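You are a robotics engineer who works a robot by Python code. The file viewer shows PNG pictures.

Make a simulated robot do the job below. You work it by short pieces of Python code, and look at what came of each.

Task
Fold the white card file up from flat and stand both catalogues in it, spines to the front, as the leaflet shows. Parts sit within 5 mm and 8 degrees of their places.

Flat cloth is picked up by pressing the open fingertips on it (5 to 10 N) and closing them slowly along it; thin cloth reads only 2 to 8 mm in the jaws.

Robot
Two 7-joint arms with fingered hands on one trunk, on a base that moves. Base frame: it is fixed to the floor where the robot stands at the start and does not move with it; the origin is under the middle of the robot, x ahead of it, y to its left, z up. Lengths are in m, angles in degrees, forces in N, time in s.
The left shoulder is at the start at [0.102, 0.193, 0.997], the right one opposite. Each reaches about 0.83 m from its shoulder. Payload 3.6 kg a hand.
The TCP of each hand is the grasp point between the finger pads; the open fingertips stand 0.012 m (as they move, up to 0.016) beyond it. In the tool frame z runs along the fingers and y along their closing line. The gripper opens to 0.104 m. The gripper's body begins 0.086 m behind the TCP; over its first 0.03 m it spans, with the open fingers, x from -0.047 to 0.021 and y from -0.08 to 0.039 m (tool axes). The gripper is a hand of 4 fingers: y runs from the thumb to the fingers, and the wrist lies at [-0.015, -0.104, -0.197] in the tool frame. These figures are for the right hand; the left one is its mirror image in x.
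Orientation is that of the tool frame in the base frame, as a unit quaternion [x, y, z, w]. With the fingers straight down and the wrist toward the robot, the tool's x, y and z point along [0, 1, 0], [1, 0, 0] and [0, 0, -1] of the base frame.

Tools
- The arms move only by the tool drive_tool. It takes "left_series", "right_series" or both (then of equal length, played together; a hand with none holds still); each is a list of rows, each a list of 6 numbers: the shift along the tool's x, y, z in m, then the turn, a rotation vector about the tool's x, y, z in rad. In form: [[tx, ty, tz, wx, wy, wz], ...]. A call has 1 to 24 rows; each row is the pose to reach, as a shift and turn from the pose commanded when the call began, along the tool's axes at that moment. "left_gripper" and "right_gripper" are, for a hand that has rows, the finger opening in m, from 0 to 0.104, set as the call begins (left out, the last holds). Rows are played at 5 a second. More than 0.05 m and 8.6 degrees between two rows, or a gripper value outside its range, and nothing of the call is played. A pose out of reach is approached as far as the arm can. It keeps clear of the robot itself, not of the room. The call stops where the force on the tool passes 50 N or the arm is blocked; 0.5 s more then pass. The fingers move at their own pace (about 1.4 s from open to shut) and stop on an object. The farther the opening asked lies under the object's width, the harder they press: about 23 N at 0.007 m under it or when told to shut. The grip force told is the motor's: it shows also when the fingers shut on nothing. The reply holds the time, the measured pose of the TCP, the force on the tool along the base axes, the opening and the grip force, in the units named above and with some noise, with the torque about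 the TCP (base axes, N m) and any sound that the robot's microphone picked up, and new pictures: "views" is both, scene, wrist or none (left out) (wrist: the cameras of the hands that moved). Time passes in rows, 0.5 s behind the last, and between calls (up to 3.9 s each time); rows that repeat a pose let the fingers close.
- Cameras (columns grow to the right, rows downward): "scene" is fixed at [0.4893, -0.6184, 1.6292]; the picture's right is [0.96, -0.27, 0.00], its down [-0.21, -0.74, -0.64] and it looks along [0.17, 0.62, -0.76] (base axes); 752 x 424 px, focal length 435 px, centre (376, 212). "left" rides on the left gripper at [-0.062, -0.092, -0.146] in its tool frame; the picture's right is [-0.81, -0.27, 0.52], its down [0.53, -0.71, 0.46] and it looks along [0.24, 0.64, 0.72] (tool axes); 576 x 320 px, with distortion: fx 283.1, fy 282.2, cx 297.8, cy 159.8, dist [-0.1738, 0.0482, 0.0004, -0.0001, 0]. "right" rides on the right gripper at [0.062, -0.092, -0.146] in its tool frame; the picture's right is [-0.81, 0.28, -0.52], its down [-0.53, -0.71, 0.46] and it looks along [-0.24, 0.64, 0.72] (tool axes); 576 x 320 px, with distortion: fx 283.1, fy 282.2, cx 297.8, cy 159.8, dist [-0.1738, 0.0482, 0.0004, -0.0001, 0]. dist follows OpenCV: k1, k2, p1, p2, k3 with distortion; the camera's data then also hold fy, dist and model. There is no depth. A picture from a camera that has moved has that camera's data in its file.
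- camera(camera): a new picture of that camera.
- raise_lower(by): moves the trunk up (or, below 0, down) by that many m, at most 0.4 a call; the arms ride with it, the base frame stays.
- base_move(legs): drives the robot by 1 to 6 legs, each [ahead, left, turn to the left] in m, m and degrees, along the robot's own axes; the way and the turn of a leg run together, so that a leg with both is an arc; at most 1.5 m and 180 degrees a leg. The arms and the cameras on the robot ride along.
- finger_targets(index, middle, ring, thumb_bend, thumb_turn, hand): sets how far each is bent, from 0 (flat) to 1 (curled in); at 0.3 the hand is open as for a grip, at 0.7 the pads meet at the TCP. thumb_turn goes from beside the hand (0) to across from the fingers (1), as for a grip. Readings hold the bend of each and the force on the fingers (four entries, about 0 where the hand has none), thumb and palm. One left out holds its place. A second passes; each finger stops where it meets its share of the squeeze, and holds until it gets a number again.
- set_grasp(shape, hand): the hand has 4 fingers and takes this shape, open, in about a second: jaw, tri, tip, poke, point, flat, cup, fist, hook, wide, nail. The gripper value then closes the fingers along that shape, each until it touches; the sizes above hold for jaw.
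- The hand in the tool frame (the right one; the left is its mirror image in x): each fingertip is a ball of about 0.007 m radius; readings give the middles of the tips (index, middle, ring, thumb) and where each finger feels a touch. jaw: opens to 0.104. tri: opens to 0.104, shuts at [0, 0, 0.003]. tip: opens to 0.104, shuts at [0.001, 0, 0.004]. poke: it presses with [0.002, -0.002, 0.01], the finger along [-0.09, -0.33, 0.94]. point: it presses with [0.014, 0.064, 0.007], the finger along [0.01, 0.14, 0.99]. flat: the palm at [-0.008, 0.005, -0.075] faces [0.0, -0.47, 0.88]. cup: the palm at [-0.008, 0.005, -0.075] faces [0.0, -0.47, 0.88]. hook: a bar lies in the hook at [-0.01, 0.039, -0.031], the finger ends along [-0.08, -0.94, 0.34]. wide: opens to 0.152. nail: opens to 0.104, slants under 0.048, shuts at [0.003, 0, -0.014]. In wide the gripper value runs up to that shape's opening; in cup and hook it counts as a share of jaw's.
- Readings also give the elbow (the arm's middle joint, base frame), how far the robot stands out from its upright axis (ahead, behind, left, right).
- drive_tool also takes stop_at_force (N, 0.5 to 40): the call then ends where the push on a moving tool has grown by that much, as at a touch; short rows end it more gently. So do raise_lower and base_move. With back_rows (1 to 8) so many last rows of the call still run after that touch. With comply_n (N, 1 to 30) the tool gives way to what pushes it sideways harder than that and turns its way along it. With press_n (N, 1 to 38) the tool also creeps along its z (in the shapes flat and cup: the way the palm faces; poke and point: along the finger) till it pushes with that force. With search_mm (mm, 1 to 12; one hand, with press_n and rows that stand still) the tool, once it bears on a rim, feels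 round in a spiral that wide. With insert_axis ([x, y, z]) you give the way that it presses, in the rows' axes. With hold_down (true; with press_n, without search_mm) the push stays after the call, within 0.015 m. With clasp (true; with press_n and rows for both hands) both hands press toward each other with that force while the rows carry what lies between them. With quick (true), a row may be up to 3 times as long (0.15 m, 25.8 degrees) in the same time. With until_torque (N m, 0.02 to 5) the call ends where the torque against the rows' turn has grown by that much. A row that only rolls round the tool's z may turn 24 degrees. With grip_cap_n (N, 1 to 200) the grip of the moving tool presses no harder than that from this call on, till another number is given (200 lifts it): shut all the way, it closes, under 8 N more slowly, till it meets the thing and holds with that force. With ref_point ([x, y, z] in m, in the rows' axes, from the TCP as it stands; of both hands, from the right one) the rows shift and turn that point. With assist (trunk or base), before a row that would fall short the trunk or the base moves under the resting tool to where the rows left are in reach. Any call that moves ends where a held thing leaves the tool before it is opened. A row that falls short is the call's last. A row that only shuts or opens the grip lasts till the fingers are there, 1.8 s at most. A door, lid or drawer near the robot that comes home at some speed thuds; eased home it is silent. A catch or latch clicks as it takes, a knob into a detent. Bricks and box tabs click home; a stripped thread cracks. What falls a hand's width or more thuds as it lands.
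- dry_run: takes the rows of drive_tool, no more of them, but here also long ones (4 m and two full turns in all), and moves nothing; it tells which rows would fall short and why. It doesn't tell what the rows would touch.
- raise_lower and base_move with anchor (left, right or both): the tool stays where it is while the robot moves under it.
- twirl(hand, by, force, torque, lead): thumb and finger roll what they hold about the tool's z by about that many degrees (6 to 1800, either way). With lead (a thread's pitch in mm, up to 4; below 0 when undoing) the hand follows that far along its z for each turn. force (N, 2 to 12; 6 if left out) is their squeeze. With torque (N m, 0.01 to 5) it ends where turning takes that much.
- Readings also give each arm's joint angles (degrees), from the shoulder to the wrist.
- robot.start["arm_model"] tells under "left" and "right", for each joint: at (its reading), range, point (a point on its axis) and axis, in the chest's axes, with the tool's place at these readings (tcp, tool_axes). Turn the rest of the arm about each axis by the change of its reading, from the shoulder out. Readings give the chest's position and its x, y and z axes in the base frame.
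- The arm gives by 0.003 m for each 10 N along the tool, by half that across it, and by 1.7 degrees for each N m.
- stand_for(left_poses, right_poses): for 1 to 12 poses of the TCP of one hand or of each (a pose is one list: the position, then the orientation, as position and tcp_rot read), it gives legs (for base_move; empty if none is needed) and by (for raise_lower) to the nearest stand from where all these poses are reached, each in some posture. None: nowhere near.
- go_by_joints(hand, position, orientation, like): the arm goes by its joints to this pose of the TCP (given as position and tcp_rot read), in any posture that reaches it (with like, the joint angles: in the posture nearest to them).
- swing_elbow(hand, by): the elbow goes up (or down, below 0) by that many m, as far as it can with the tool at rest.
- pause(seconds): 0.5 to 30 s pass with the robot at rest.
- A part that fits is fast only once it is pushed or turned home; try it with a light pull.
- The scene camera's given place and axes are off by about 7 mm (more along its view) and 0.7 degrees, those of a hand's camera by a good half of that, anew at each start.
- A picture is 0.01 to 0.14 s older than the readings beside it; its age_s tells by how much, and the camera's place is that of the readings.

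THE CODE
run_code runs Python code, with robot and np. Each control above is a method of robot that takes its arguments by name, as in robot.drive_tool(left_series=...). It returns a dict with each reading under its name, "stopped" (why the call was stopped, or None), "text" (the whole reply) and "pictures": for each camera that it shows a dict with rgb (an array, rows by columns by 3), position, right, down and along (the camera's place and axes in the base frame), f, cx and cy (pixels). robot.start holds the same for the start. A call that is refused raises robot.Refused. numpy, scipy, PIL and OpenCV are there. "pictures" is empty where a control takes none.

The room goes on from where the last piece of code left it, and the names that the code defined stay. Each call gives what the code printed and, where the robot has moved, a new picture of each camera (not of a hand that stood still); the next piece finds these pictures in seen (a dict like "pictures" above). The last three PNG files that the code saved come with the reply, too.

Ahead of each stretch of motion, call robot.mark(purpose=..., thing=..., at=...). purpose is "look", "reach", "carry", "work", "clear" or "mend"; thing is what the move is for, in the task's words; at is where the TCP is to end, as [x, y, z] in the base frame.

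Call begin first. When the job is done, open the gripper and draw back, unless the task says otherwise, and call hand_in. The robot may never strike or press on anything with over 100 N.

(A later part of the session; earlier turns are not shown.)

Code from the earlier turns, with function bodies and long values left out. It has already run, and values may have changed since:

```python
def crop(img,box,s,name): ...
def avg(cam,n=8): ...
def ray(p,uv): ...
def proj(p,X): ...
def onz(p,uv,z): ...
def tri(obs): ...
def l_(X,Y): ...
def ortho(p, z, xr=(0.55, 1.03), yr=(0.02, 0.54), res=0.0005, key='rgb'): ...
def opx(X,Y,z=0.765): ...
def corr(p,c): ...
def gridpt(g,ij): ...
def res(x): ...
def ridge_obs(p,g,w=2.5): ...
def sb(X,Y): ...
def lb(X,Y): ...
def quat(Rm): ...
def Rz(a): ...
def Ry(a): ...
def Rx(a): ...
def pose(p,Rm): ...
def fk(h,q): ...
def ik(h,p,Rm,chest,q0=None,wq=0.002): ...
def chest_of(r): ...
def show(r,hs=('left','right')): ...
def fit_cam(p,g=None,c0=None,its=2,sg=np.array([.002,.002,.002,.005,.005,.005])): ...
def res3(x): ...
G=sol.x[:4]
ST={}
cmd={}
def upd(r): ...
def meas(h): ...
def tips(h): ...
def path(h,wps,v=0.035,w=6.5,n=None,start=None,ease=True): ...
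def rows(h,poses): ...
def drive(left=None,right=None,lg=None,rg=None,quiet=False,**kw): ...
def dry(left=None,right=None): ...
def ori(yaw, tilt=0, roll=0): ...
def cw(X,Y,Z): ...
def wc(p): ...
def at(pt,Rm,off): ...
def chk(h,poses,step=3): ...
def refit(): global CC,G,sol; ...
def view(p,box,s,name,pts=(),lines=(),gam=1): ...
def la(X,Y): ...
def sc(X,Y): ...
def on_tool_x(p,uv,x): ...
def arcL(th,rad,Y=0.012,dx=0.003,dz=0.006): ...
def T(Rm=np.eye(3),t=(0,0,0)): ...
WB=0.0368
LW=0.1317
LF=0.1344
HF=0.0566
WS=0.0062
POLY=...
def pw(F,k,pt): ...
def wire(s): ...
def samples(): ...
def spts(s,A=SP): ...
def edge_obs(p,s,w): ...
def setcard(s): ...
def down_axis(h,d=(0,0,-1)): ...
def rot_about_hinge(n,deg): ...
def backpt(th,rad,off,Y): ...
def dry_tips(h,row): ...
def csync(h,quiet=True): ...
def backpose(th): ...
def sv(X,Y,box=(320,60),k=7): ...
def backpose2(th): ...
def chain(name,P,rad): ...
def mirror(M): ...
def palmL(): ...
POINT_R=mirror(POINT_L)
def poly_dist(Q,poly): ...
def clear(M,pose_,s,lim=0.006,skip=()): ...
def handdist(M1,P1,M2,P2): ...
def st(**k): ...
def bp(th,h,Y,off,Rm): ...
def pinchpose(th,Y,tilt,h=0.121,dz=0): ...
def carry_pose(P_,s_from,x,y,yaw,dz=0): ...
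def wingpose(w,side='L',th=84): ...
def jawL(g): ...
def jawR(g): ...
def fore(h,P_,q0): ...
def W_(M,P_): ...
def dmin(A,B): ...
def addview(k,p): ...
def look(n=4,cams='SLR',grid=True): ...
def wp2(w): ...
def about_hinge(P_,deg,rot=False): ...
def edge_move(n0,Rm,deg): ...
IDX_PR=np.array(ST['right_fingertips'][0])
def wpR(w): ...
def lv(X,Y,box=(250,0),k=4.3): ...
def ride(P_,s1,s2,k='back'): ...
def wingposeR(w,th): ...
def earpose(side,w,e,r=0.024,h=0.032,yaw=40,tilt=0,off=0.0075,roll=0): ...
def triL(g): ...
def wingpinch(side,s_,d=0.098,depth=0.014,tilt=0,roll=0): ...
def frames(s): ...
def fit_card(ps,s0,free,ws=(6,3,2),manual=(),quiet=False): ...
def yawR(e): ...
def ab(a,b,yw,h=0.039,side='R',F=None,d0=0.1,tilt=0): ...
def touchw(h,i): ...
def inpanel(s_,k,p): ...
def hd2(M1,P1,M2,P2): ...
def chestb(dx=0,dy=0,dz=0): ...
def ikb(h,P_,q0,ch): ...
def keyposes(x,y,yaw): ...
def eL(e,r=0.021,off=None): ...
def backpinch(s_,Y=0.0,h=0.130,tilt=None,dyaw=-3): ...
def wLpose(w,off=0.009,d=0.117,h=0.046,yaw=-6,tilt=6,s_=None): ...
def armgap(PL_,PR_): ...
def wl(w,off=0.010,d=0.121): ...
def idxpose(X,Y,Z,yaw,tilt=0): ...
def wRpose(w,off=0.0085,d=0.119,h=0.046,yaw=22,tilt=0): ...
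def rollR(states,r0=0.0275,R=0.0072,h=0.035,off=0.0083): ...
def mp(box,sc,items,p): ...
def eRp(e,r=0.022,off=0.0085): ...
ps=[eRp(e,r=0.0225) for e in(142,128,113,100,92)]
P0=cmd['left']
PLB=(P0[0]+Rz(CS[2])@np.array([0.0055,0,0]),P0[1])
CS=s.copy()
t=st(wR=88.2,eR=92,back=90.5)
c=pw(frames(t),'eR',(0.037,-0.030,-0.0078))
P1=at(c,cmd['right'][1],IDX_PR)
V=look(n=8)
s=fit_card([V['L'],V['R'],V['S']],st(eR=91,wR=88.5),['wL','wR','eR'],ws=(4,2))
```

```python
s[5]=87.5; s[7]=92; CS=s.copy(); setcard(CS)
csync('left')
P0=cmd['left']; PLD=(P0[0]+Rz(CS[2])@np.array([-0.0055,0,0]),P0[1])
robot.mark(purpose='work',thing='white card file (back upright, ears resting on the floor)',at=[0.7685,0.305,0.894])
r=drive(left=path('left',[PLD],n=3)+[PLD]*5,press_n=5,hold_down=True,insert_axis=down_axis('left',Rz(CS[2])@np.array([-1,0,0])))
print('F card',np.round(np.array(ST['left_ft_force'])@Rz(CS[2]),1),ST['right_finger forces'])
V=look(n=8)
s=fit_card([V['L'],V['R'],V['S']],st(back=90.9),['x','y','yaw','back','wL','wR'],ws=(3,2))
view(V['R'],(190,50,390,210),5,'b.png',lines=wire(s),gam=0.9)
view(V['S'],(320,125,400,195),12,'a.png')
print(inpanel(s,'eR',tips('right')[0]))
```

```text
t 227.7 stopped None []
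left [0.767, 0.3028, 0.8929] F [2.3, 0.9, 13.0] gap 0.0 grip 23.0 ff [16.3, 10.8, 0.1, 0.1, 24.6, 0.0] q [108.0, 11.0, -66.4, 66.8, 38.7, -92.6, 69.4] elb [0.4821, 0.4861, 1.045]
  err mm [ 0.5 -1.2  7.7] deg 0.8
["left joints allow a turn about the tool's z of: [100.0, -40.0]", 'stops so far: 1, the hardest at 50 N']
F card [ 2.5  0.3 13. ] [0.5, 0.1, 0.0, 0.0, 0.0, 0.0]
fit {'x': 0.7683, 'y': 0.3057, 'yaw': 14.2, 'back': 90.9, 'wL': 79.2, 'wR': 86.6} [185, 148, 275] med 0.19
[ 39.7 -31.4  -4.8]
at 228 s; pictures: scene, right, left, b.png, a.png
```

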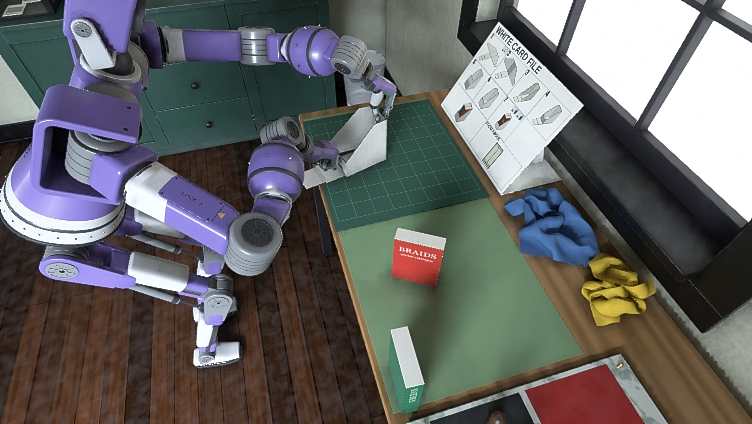

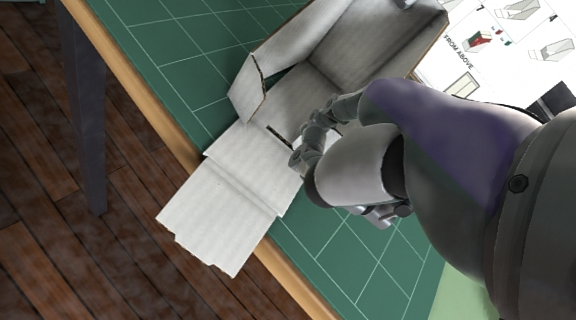

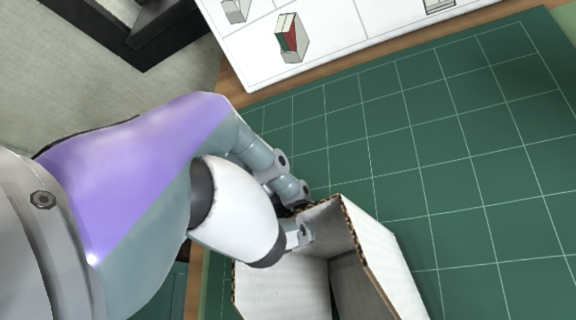

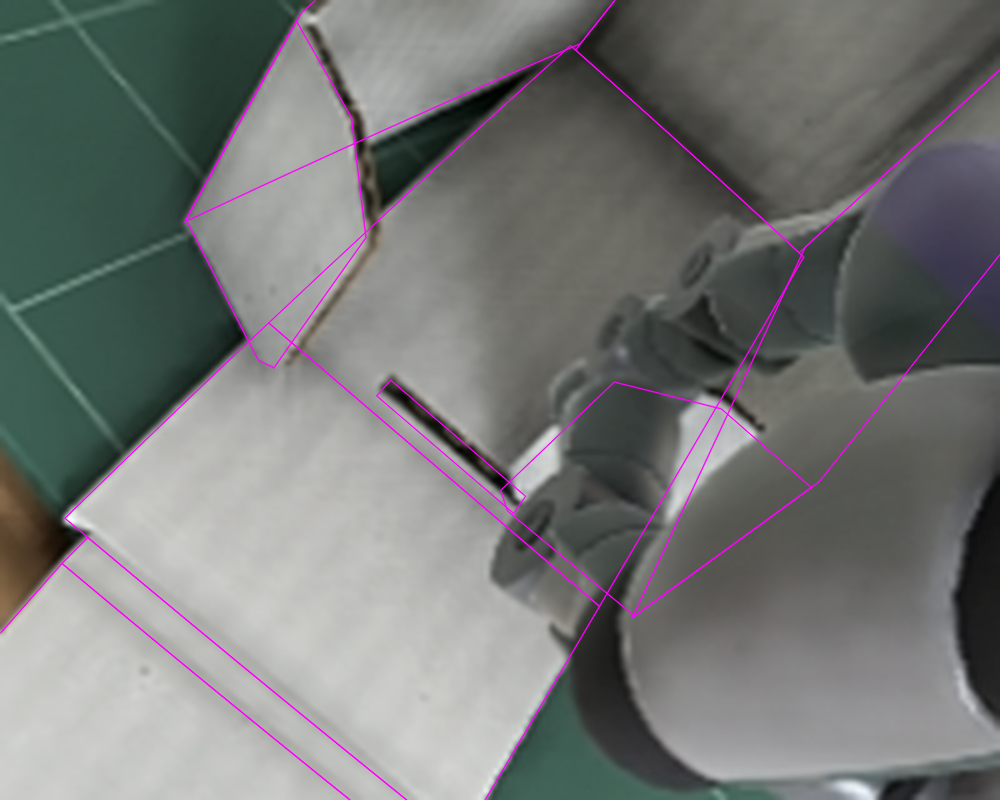

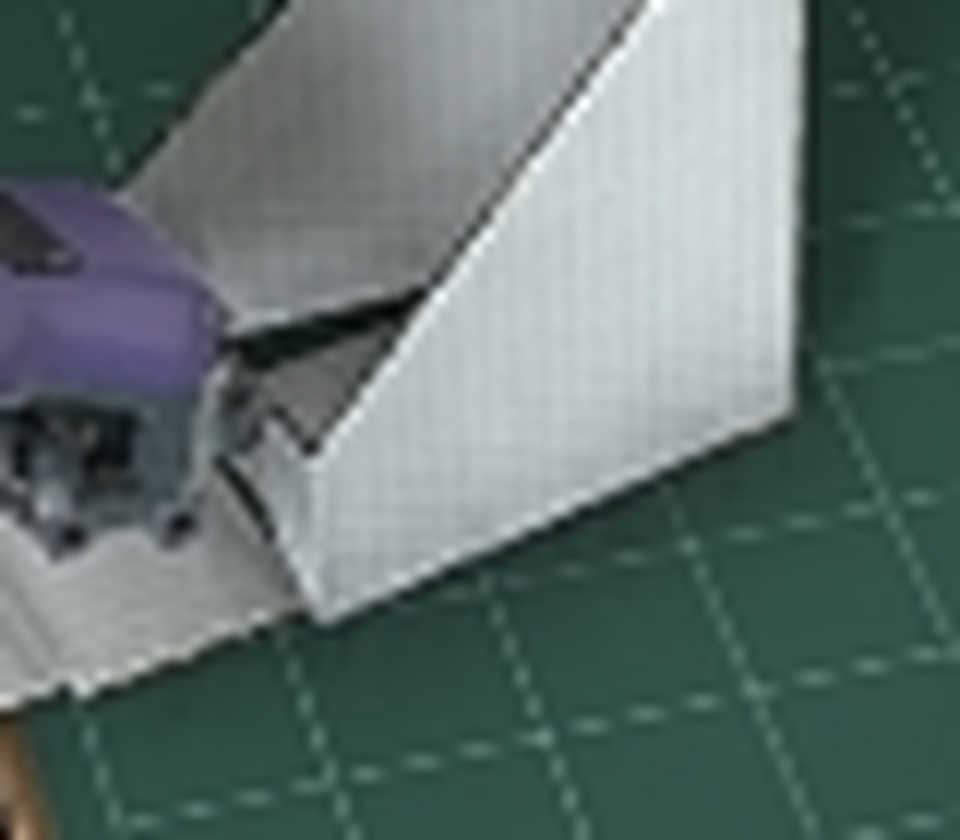

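```python
import inspect
CS=s.copy(); setcard(CS); print(np.round(CS,4)); print(POLY); print(LF,HF,WS,WB,LW,G)
V=look(4)
show(ST)
print({k:ST[k] for k in ST if 'finger' in k or 'touch' in k})
view(V['S'],(130,60,400,300),4,'a.png',lines=wire(CS))
view(V['L'],(0,0,576,320),2,'b.png',lines=wire(CS))
view(V['R'],(0,0,576,320),2,'c.png',lines=wire(CS))
```

```text
[ 7.68300e-01  3.05700e-01  1.41803e+01  9.08792e+01  7.91986e+01
  8.65622e+01  7.33075e+01  9.20000e+01  0.00000e+00  0.00000e+00
  0.00000e+00 -2.50000e-03  0.00000e+00  0.00000e+00]
{'floor': [(0, 0.0384), (-0.1344, 0.0384), (-0.1344, -0.0384), (0, -0.0384)], 'back': [(0, 0.0368), (0.1448, 0.0368), (0.1448, -0.0368), (0, -0.0368)], 'front': [(0, 0.0384), (-0.0566, 0.0384), (-0.0566, -0.0384), (0, -0.0384)], 'strip': [(0, 0.034), (-0.0062, 0.034), (-0.0062, -0.034), (0, -0.034)], 'inner': [(0, 0.034), (-0.0526, 0.0315), (-0.0526, 0.0145), (-0.055600000000000004, 0.014), (-0.055600000000000004, -0.014), (-0.0526, -0.0145), (-0.0526, -0.0315), (0, -0.034)], 'wL': [(0.0023, 0), (0.1448, 0), (0.1448, 0.041), (0.0539, 0.1317), (0.0023, 0.1317)], 'eL': [(0.003, 0), (0.052, 0), (0.052, 0.019), (0.042, 0.0335), (0.006, 0.0335), (0.003, 0.03)], 'wR': [(0.0023, 0), (0.1448, 0), (0.1448, -0.041), (0.0539, -0.1317), (0.0023, -0.1317)], 'eR': [(0.003, 0), (0.052, 0), (0.052, -0.019), (0.042, -0.0335), (0.006, -0.0335), (0.003, -0.03)]}
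0.1344 0.0566 0.0062 0.0368 0.1317 [0.59450001 0.08073108 0.76449556 0.02230409]
t 227.7 stopped None []
left [0.767, 0.3028, 0.8929] F [2.3, 0.9, 13.0] gap 0.0 grip 23.0 ff [16.3, 10.8, 0.1, 0.1, 24.6, 0.0] q [108.0, 11.0, -66.4, 66.8, 38.7, -92.6, 69.4] elb [0.4821, 0.4861, 1.045]
right [0.5855, 0.2219, 0.8027] F [0.5, 0.4, 0.4] gap 0.0958 grip 0.1 ff [0.5, 0.1, 0.0, 0.0, 0.0, 0.0] q [90.8, 39.1, -76.3, 120.2, -144.3, 73.9, -124.2] elb [0.3989, -0.1039, 0.982]
{'left_finger_gap': 0.0, 'left_finger forces': [16.3, 10.8, 0.1, 0.1, 24.6, 0.0], 'left_fingertips': [[-0.008, 0.0028, 0.0035], [0.01, 0.0064, 0.0042], [0.0244, -0.0048, -0.0653], [0.0016, -0.0077, 0.0014]], 'right_finger_gap': 0.0958, 'right_finger forces': [0.5, 0.1, 0.0, 0.0, 0.0, 0.0], 'right_fingertips': [[0.0128, 0.0631, 0.0001], [-0.0101, -0.0067, -0.0567], [-0.025, -0.0085, -0.0629], [0.0175, 0.0309, -0.0278]], 'right_touch': [[0.0097, 0.0698, -0.0035], None, None, None], 'left_touch': [[-0.0058, -0.0016, 0.0036], [0.0101, 0.0026, 0.0034], None, [0.0, -0.0031, 0.0021]]}
at 228 s; pictures: a.png, b.png, c.png
```

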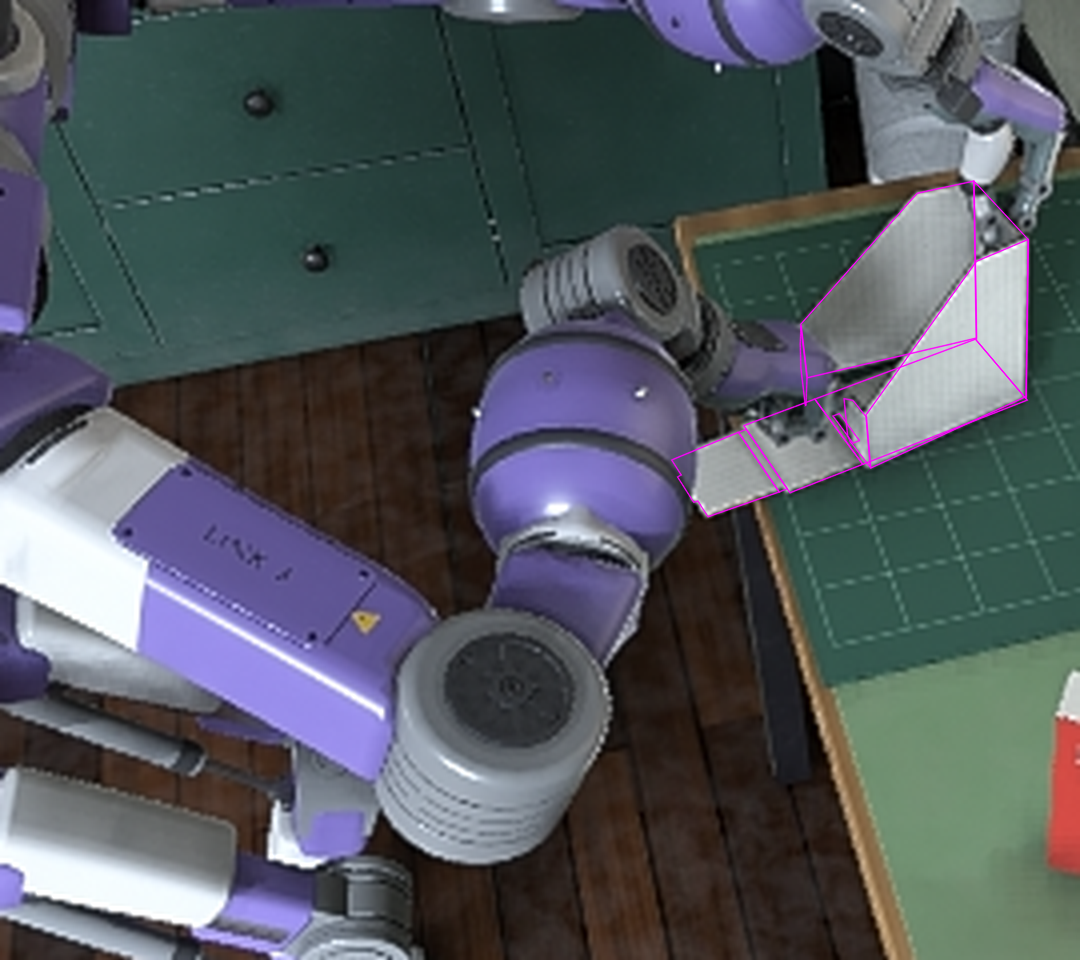

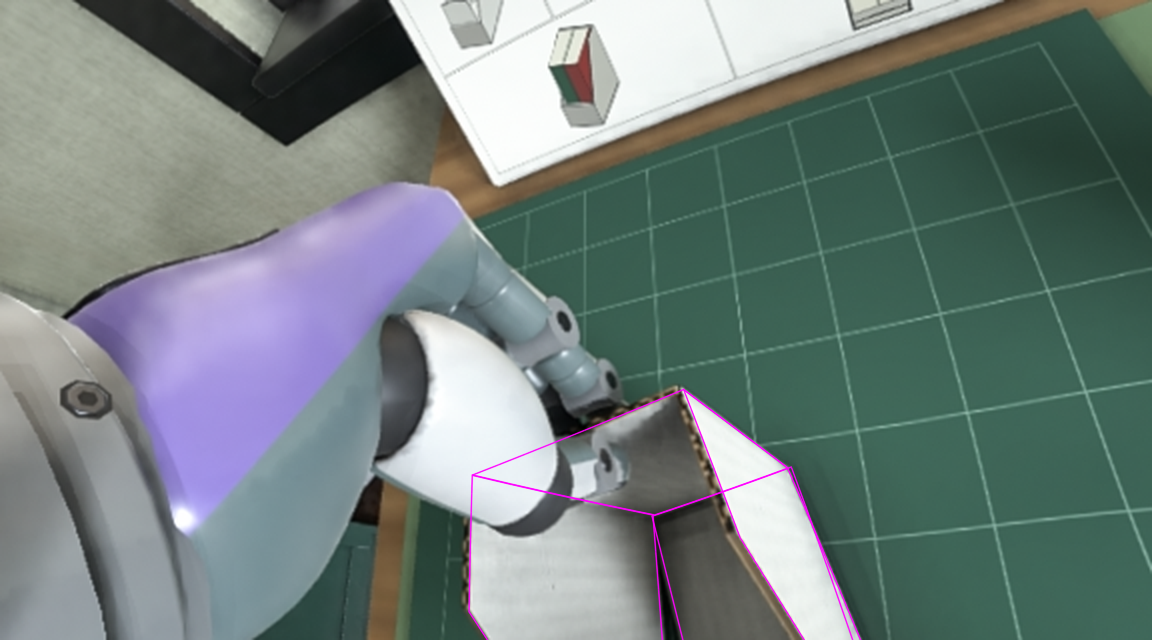

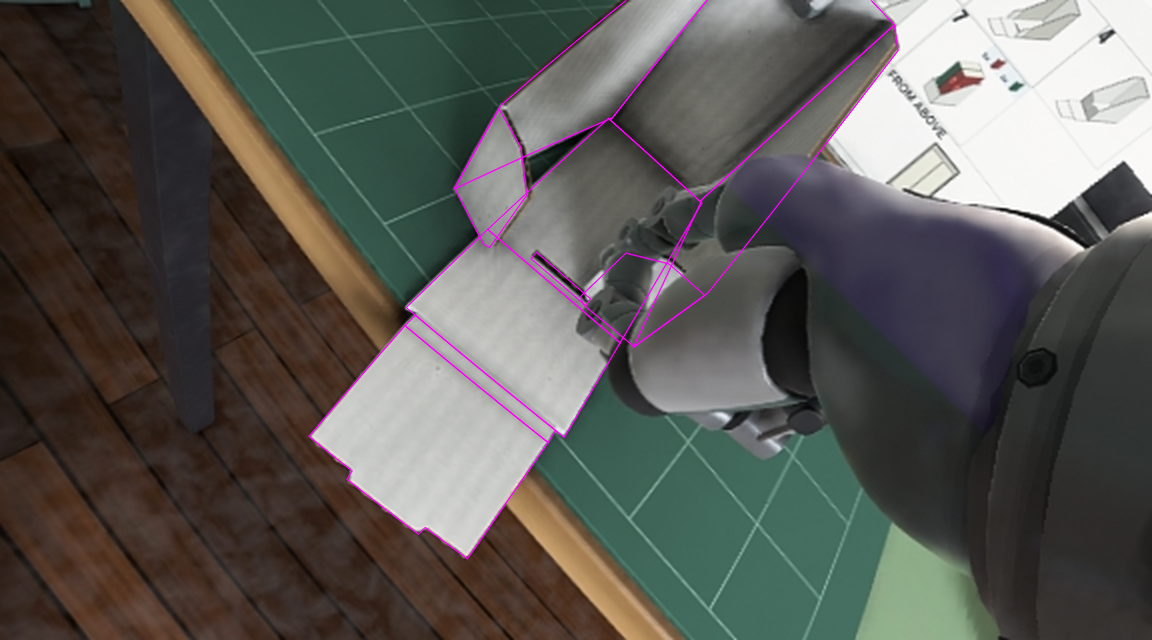

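```python
robot.mark(purpose='work',thing='card file: hold the back so that the ears bear on the floor',at=[0.767,0.303,0.893])
r=upd(robot.pause(seconds=0.8)); show(r)
print(r['text'][-600:])
d=Rz(CS[2])@np.array([1,0,0]); print('along',np.array(r['left_ft_force'])@d)
```

```text
t 228.5 stopped None []
left [0.7666, 0.3028, 0.8929] F [4.9, 0.9, 12.3] gap 0.0 grip 23.0 ff [16.8, 11.4, 0.1, 0.0, 23.6, 0.0] q [108.0, 11.1, -66.4, 67.1, 38.6, -92.7, 69.6] elb [0.4842, 0.4844, 1.0464]
right [0.5857, 0.2218, 0.8026] F [-0.1, -0.1, 0.4] gap 0.0 grip 0.1 ff [0.4, 0.0, 0.1, 0.1, 0.0, 0.0] q [90.8, 39.1, -76.3, 120.2, -144.3, 73.9, -124.2] elb [0.3989, -0.1039, 0.982]
.1, 0.1, 0.0, 0.0]
right_fingertips: [[0.0143, 0.0626, 0.0007], [-0.0101, -0.0067, -0.0567], [-0.025, -0.0085, -0.0629], [0.0175, 0.0309, -0.0278]]
right_touch: [[0.0108, 0.0708, -0.003], -, -, -]
right_joint angles: [90.8, 39.1, -76.3, 120.2, -144.3, 73.9, -124.2]
right_elbow: [0.3989, -0.1039, 0.982]
trunk travel left (down, up): [-0.342, 0.194]
robot x, y, heading: [0.0923, 0.2596, -0.1]
stands out: [0.719, 0.276, 0.304, 0.435]
chest position: [0.1591, 0.2603, 1.1203]
chest axes: [[0.8476, -0.0004, -0.5307], [0.0004, 1.0, 0.0], [0.5307, -0.0002, 0.8476]]
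stops so far: 1, the hardest at 50 N
along 4.971171849065971
at 229 s; pictures: scene, right
```

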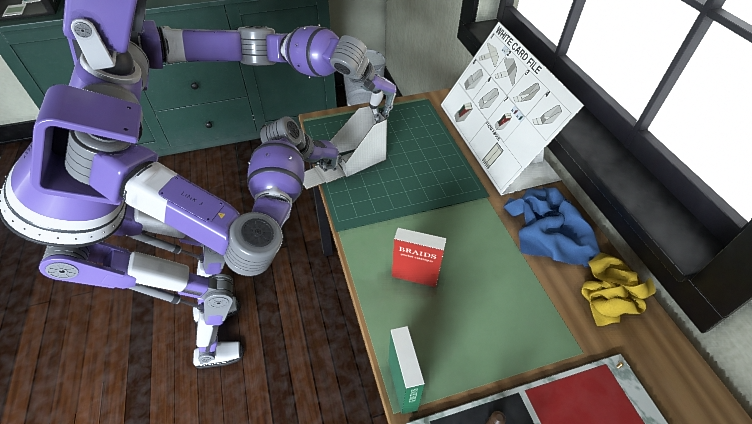

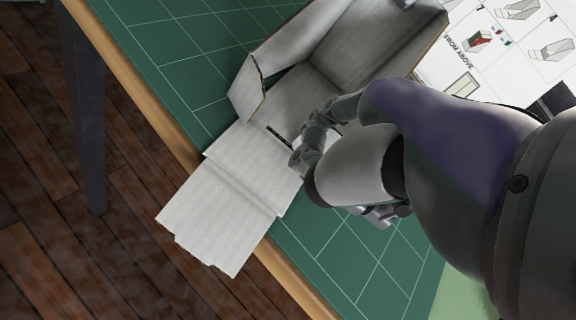

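```python
V=look(4)
s=fit_card([V['S'],V['L'],V['R']],CS,['x','y','yaw','back','wL','wR','eL'],ws=(3,2))
CS=s.copy(); setcard(CS)
print(np.round(wc(tips('right')[0]),4), IDX_PR, 'cmd', np.round(wc(cmd['right'][0]+cmd['right'][1]@IDX_PR),4))
csync('right',quiet=False)
w0,e0=CS[4],CS[6]
stroke=[earpose('L',w0+(88.5-w0)*u,(w0+e0)+(182-(w0+e0))*u-(w0+(88.5-w0)*u),r=0.016-0.0035*u,h=0.034,yaw=8,tilt=0,off=0.008) for u in np.linspace(0,1,9)]
pre=earpose('L',w0,e0,r=0.017,h=0.034,yaw=8,off=0.012)[0]
W1=[idxpose(-0.150,-0.004,0.037,10),idxpose(-0.158,0.028,0.036,9),idxpose(-0.154,0.046,0.035,8),pre]
P1=path('right',W1,v=0.012)
for p in P1: print(np.round(wc(p[0]+p[1]@IDX_PR),4),clear(POINT_R,p,CS))
for p,t in stroke: print(np.round(wc(p[0]+p[1]@IDX_PR),4),clear(POINT_R,p,t),hd2(POINT_R,p,triL(0.003),meas('left')),armgap(meas('left'),p))
chk('right',P1+[p for p,_ in stroke])
view(V['R'],(180,20,380,200),5,'c.png',lines=wire(CS),pts=[tips('right')[0]])
```

```text
fit {'x': 0.7681, 'y': 0.3057, 'yaw': 14.2, 'back': 91.0, 'wL': 79.2, 'wR': 86.8, 'eL': 74.5} [275, 189, 147] med 0.21
[-0.1381 -0.0122  0.0377] [0.0147 0.0633 0.0003] cmd [-0.1391 -0.011   0.0366]
right cmd-meas mm [-1.4 -0.2 -1.5] deg [0.11 0.32 0.22]
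[-0.146  -0.0074  0.0368] {}
[-0.1517 -0.0018  0.037 ] {}
[-0.1559  0.007   0.0368] {}
[-0.1582  0.0184  0.0364] {}
[-0.1578  0.0291  0.036 ] {}
[-0.1558  0.0389  0.0356] {}
[-0.1537  0.0469  0.0348] {}
[-0.1482  0.0516  0.0323] {'idx2-eL': 5.7}
[-0.1442  0.0507  0.0324] {'idx2-eL': 1.7, 'idx1-eL': 3.7} (134, 'palm0', 'th2') 60
[-0.1438  0.0476  0.0324] {'idx2-eL': 1.9, 'idx1-eL': 3.9} (134, 'palm0', 'th2') 62
[-0.1434  0.0446  0.0324] {'idx2-eL': 2.0, 'idx1-eL': 4.1} (133, 'palm0', 'th2') 63
[-0.1429  0.0416  0.0324] {'idx2-eL': 2.2, 'idx1-eL': 4.4} (133, 'palm0', 'th2') 64
[-0.1423  0.0387  0.0324] {'idx2-eL': 2.4, 'idx1-eL': 4.7} (132, 'palm0', 'th2') 66
[-0.1417  0.0358  0.0324] {'idx2-eL': 2.5, 'idx1-eL': 5.0} (132, 'palm0', 'th2') 67
[-0.1411  0.033   0.0324] {'idx2-eL': 2.7, 'idx1-eL': 5.2} (131, 'palm0', 'th2') 68
[-0.1405  0.0302  0.0324] {'idx2-eL': 2.8, 'idx1-eL': 5.4} (131, 'palm0', 'th2') 69
[-0.1398  0.0275  0.0324] {'idx2-eL': 2.9, 'idx1-eL': 5.7} (131, 'palm0', 'th2') 71
right 0 [0.577 0.224 0.802] [  91.   39.  -76.  121. -145.   74. -124.] 0.0 elb [ 0.4  -0.11  0.98] wr [0.49 0.17 1.  ]
right 3 [0.558 0.246 0.801] [  90.   36.  -78.  123. -148.   79. -119.] 0.0 elb [ 0.41 -0.09  0.97] wr [0.47 0.19 1.  ]
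right 6 [0.555 0.276 0.8  ] [  90.   30.  -79.  121. -150.   83. -116.] 0.0 elb [ 0.42 -0.06  0.96] wr [0.46 0.22 1.  ]
right 9 [0.564 0.279 0.797] [  90.   29.  -79.  119. -149.   81. -117.] 0.0 elb [ 0.42 -0.06  0.96] wr [0.47 0.23 0.99]
right 12 [0.568 0.271 0.797] [  90.   30.  -78.  119. -149.   80. -118.] 0.0 elb [ 0.42 -0.07  0.97] wr [0.48 0.22 0.99]
right 15 [0.572 0.263 0.797] [  90.   32.  -78.  119. -148.   79. -119.] 0.0 elb [ 0.42 -0.07  0.97] wr [0.48 0.21 0.99]
right 16 [0.573 0.261 0.797] [  90.   32.  -78.  119. -148.   79. -119.] 0.0 elb [ 0.42 -0.07  0.97] wr [0.48 0.21 0.99]
at 229 s; pictures: scene, c.png
```

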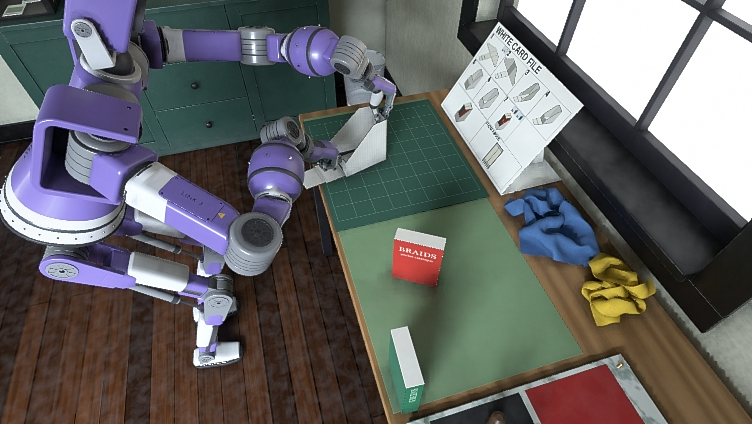

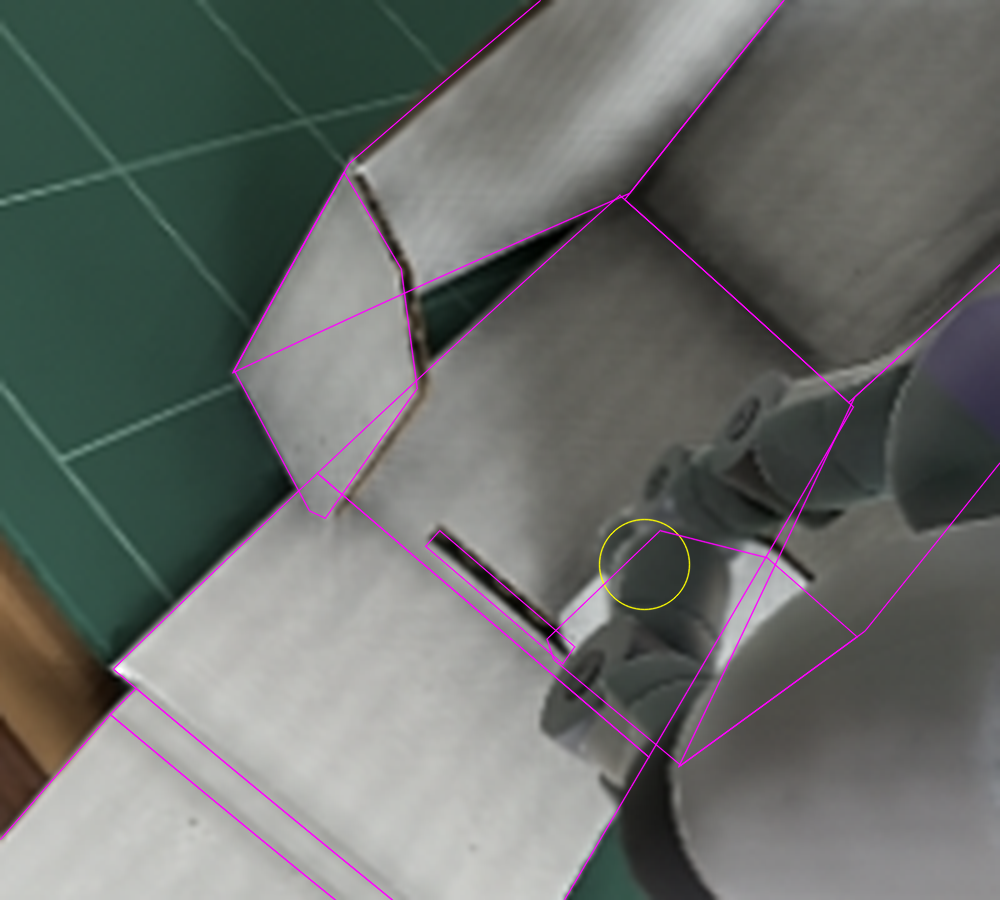

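```python
stroke=[earpose('L',w0+(88.5-w0)*u,(w0+e0)+(182-(w0+e0))*u-(w0+(88.5-w0)*u),r=0.016-0.0035*u,h=0.034,yaw=8,tilt=0,off=0.0065-0.0005*u) for u in np.linspace(0,1,8)]
P=P1+[p for p,_ in stroke]
robot.mark(purpose='work',thing='card file: left ear in over the floor',at=[float(x) for x in P[-1][0]])
r=drive(right=P); show(r,['left'])
print(np.round(wc(tips('right')[0]),4))
V=look(4)
s=fit_card([V['S'],V['L'],V['R']],st(wL=86,eL=92),['x','y','yaw','back','wL','wR','eL','eR'],ws=(6,3,2))
view(V['R'],(180,20,380,200),5,'c.png',lines=wire(s),pts=[tips('right')[0]])
view(V['S'],(290,90,400,200),8,'a.png',lines=wire(s))
```

```text
t 232.2 stopped None []
right [0.5748, 0.262, 0.7984] F [-1.6, -0.6, -0.7] gap 0.0 grip 0.1 ff [1.4, 0.0, 0.1, 0.0, 0.0, 0.1] q [90.6, 31.9, -77.8, 118.8, -148.0, 78.9, -119.2] elb [0.4176, -0.0723, 0.9682]
  err mm [0.  0.9 1.1] deg 0.3
["right joints allow a turn about the tool's z of: [90.0, -40.0]", 'stops so far: 1, the hardest at 50 N']
t 232.2 stopped None []
left [0.765, 0.3046, 0.8925] F [4.3, 1.0, 12.2] gap 0.0 grip 22.9 ff [16.6, 11.3, 0.0, 0.1, 22.8, 0.0] q [107.9, 11.2, -66.4, 67.5, 38.6, -92.8, 69.7] elb [0.4842, 0.4844, 1.0464]
[-0.1382  0.0281  0.0335]
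fit {'x': 0.7673, 'y': 0.3055, 'yaw': 14.4, 'back': 91.1, 'wL': 84.9, 'wR': 83.8, 'eL': 114.1, 'eR': 41.3} [288, 173, 146] med 0.24
at 232 s; pictures: scene, right, c.png, a.png
```

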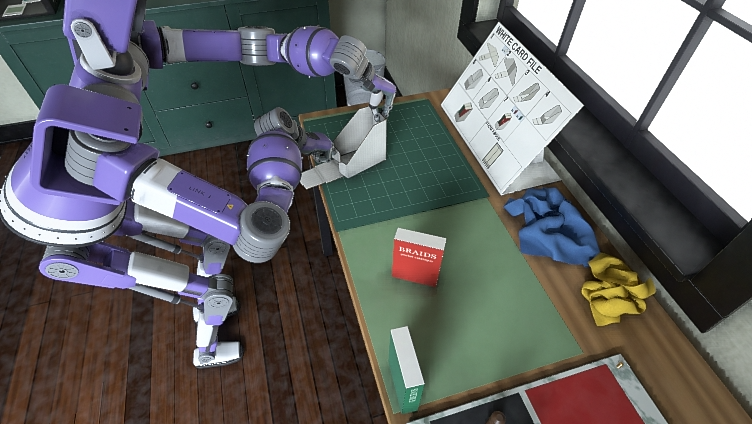

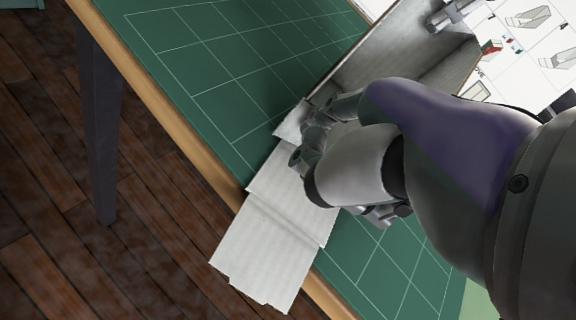

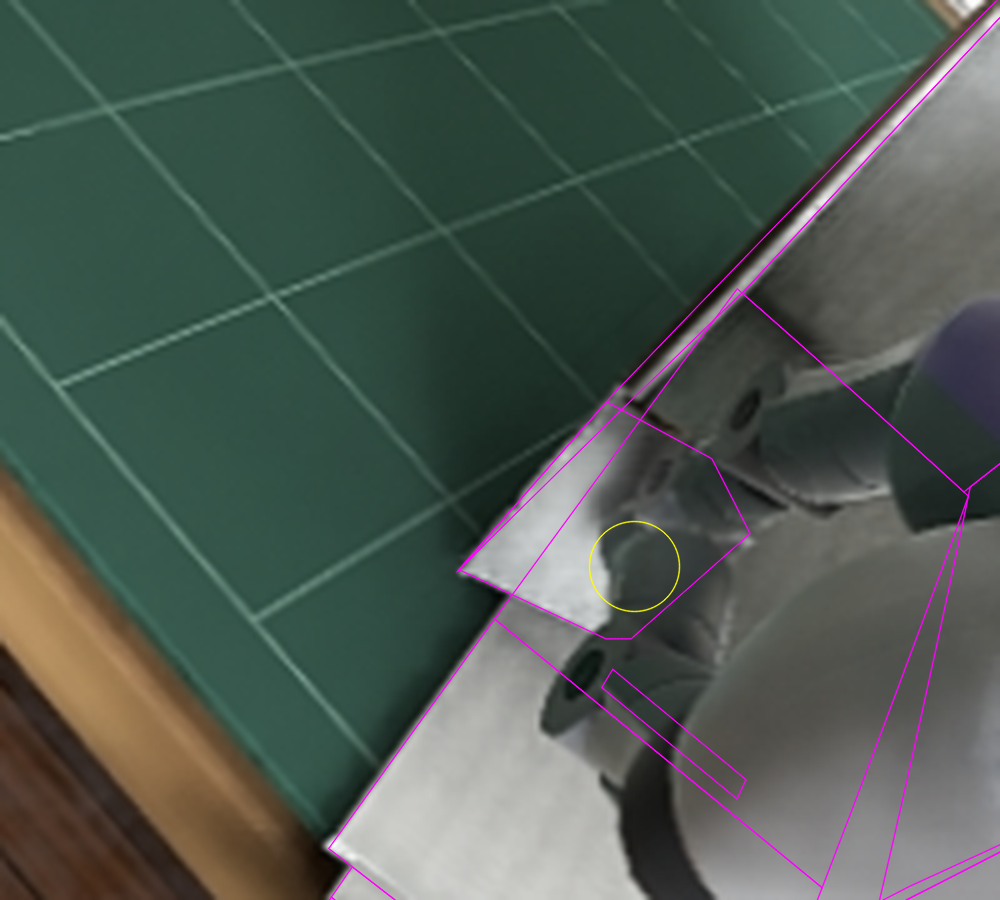

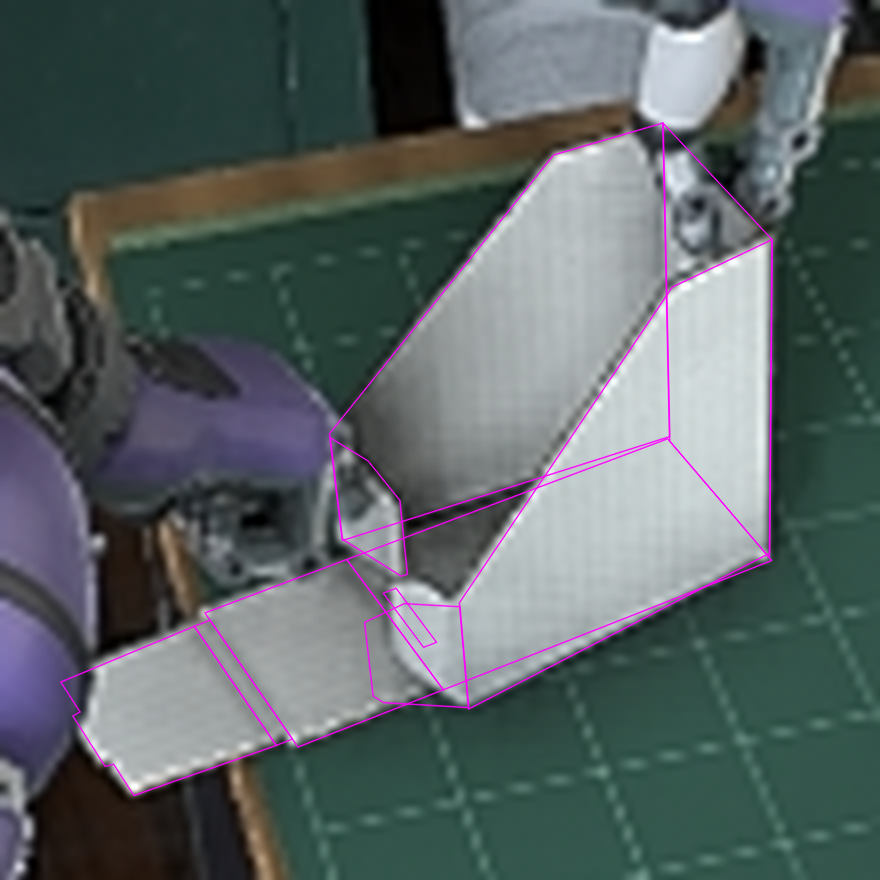

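```python
s[7]=80
s=fit_card([V['S'],V['L'],V['R']],s,['x','y','yaw','back','wL','wR','eL','eR'],ws=(2,1.5))
view(V['S'],(320,140,370,190),16,'a.png',lines=wire(s))
view(V['S'],(320,140,370,190),16,'b.png')
view(V['L'],(200,170,500,320),4,'c.png',lines=wire(s))
F=frames(s)
for sd,sg in(('L',1),('R',-1)): print(sd,'corner',np.round(wc(pw(F,'e'+sd,(0.003,0,0))),4),'tip',np.round(wc(pw(F,'e'+sd,(0.003,sg*0.0335,0))),4))
```

```text
fit {'x': 0.7673, 'y': 0.3056, 'yaw': 14.4, 'back': 91.1, 'wL': 84.9, 'wR': 83.8, 'eL': 113.7, 'eR': 74.6} [283, 173, 136] med 0.24
L corner [-0.1322  0.0482  0.0013] tip [-0.1214  0.0164  0.0015]
R corner [-0.1316 -0.0514  0.0013] tip [-0.1441 -0.0203  0.0011]
at 232 s; pictures: a.png, b.png, c.png
```

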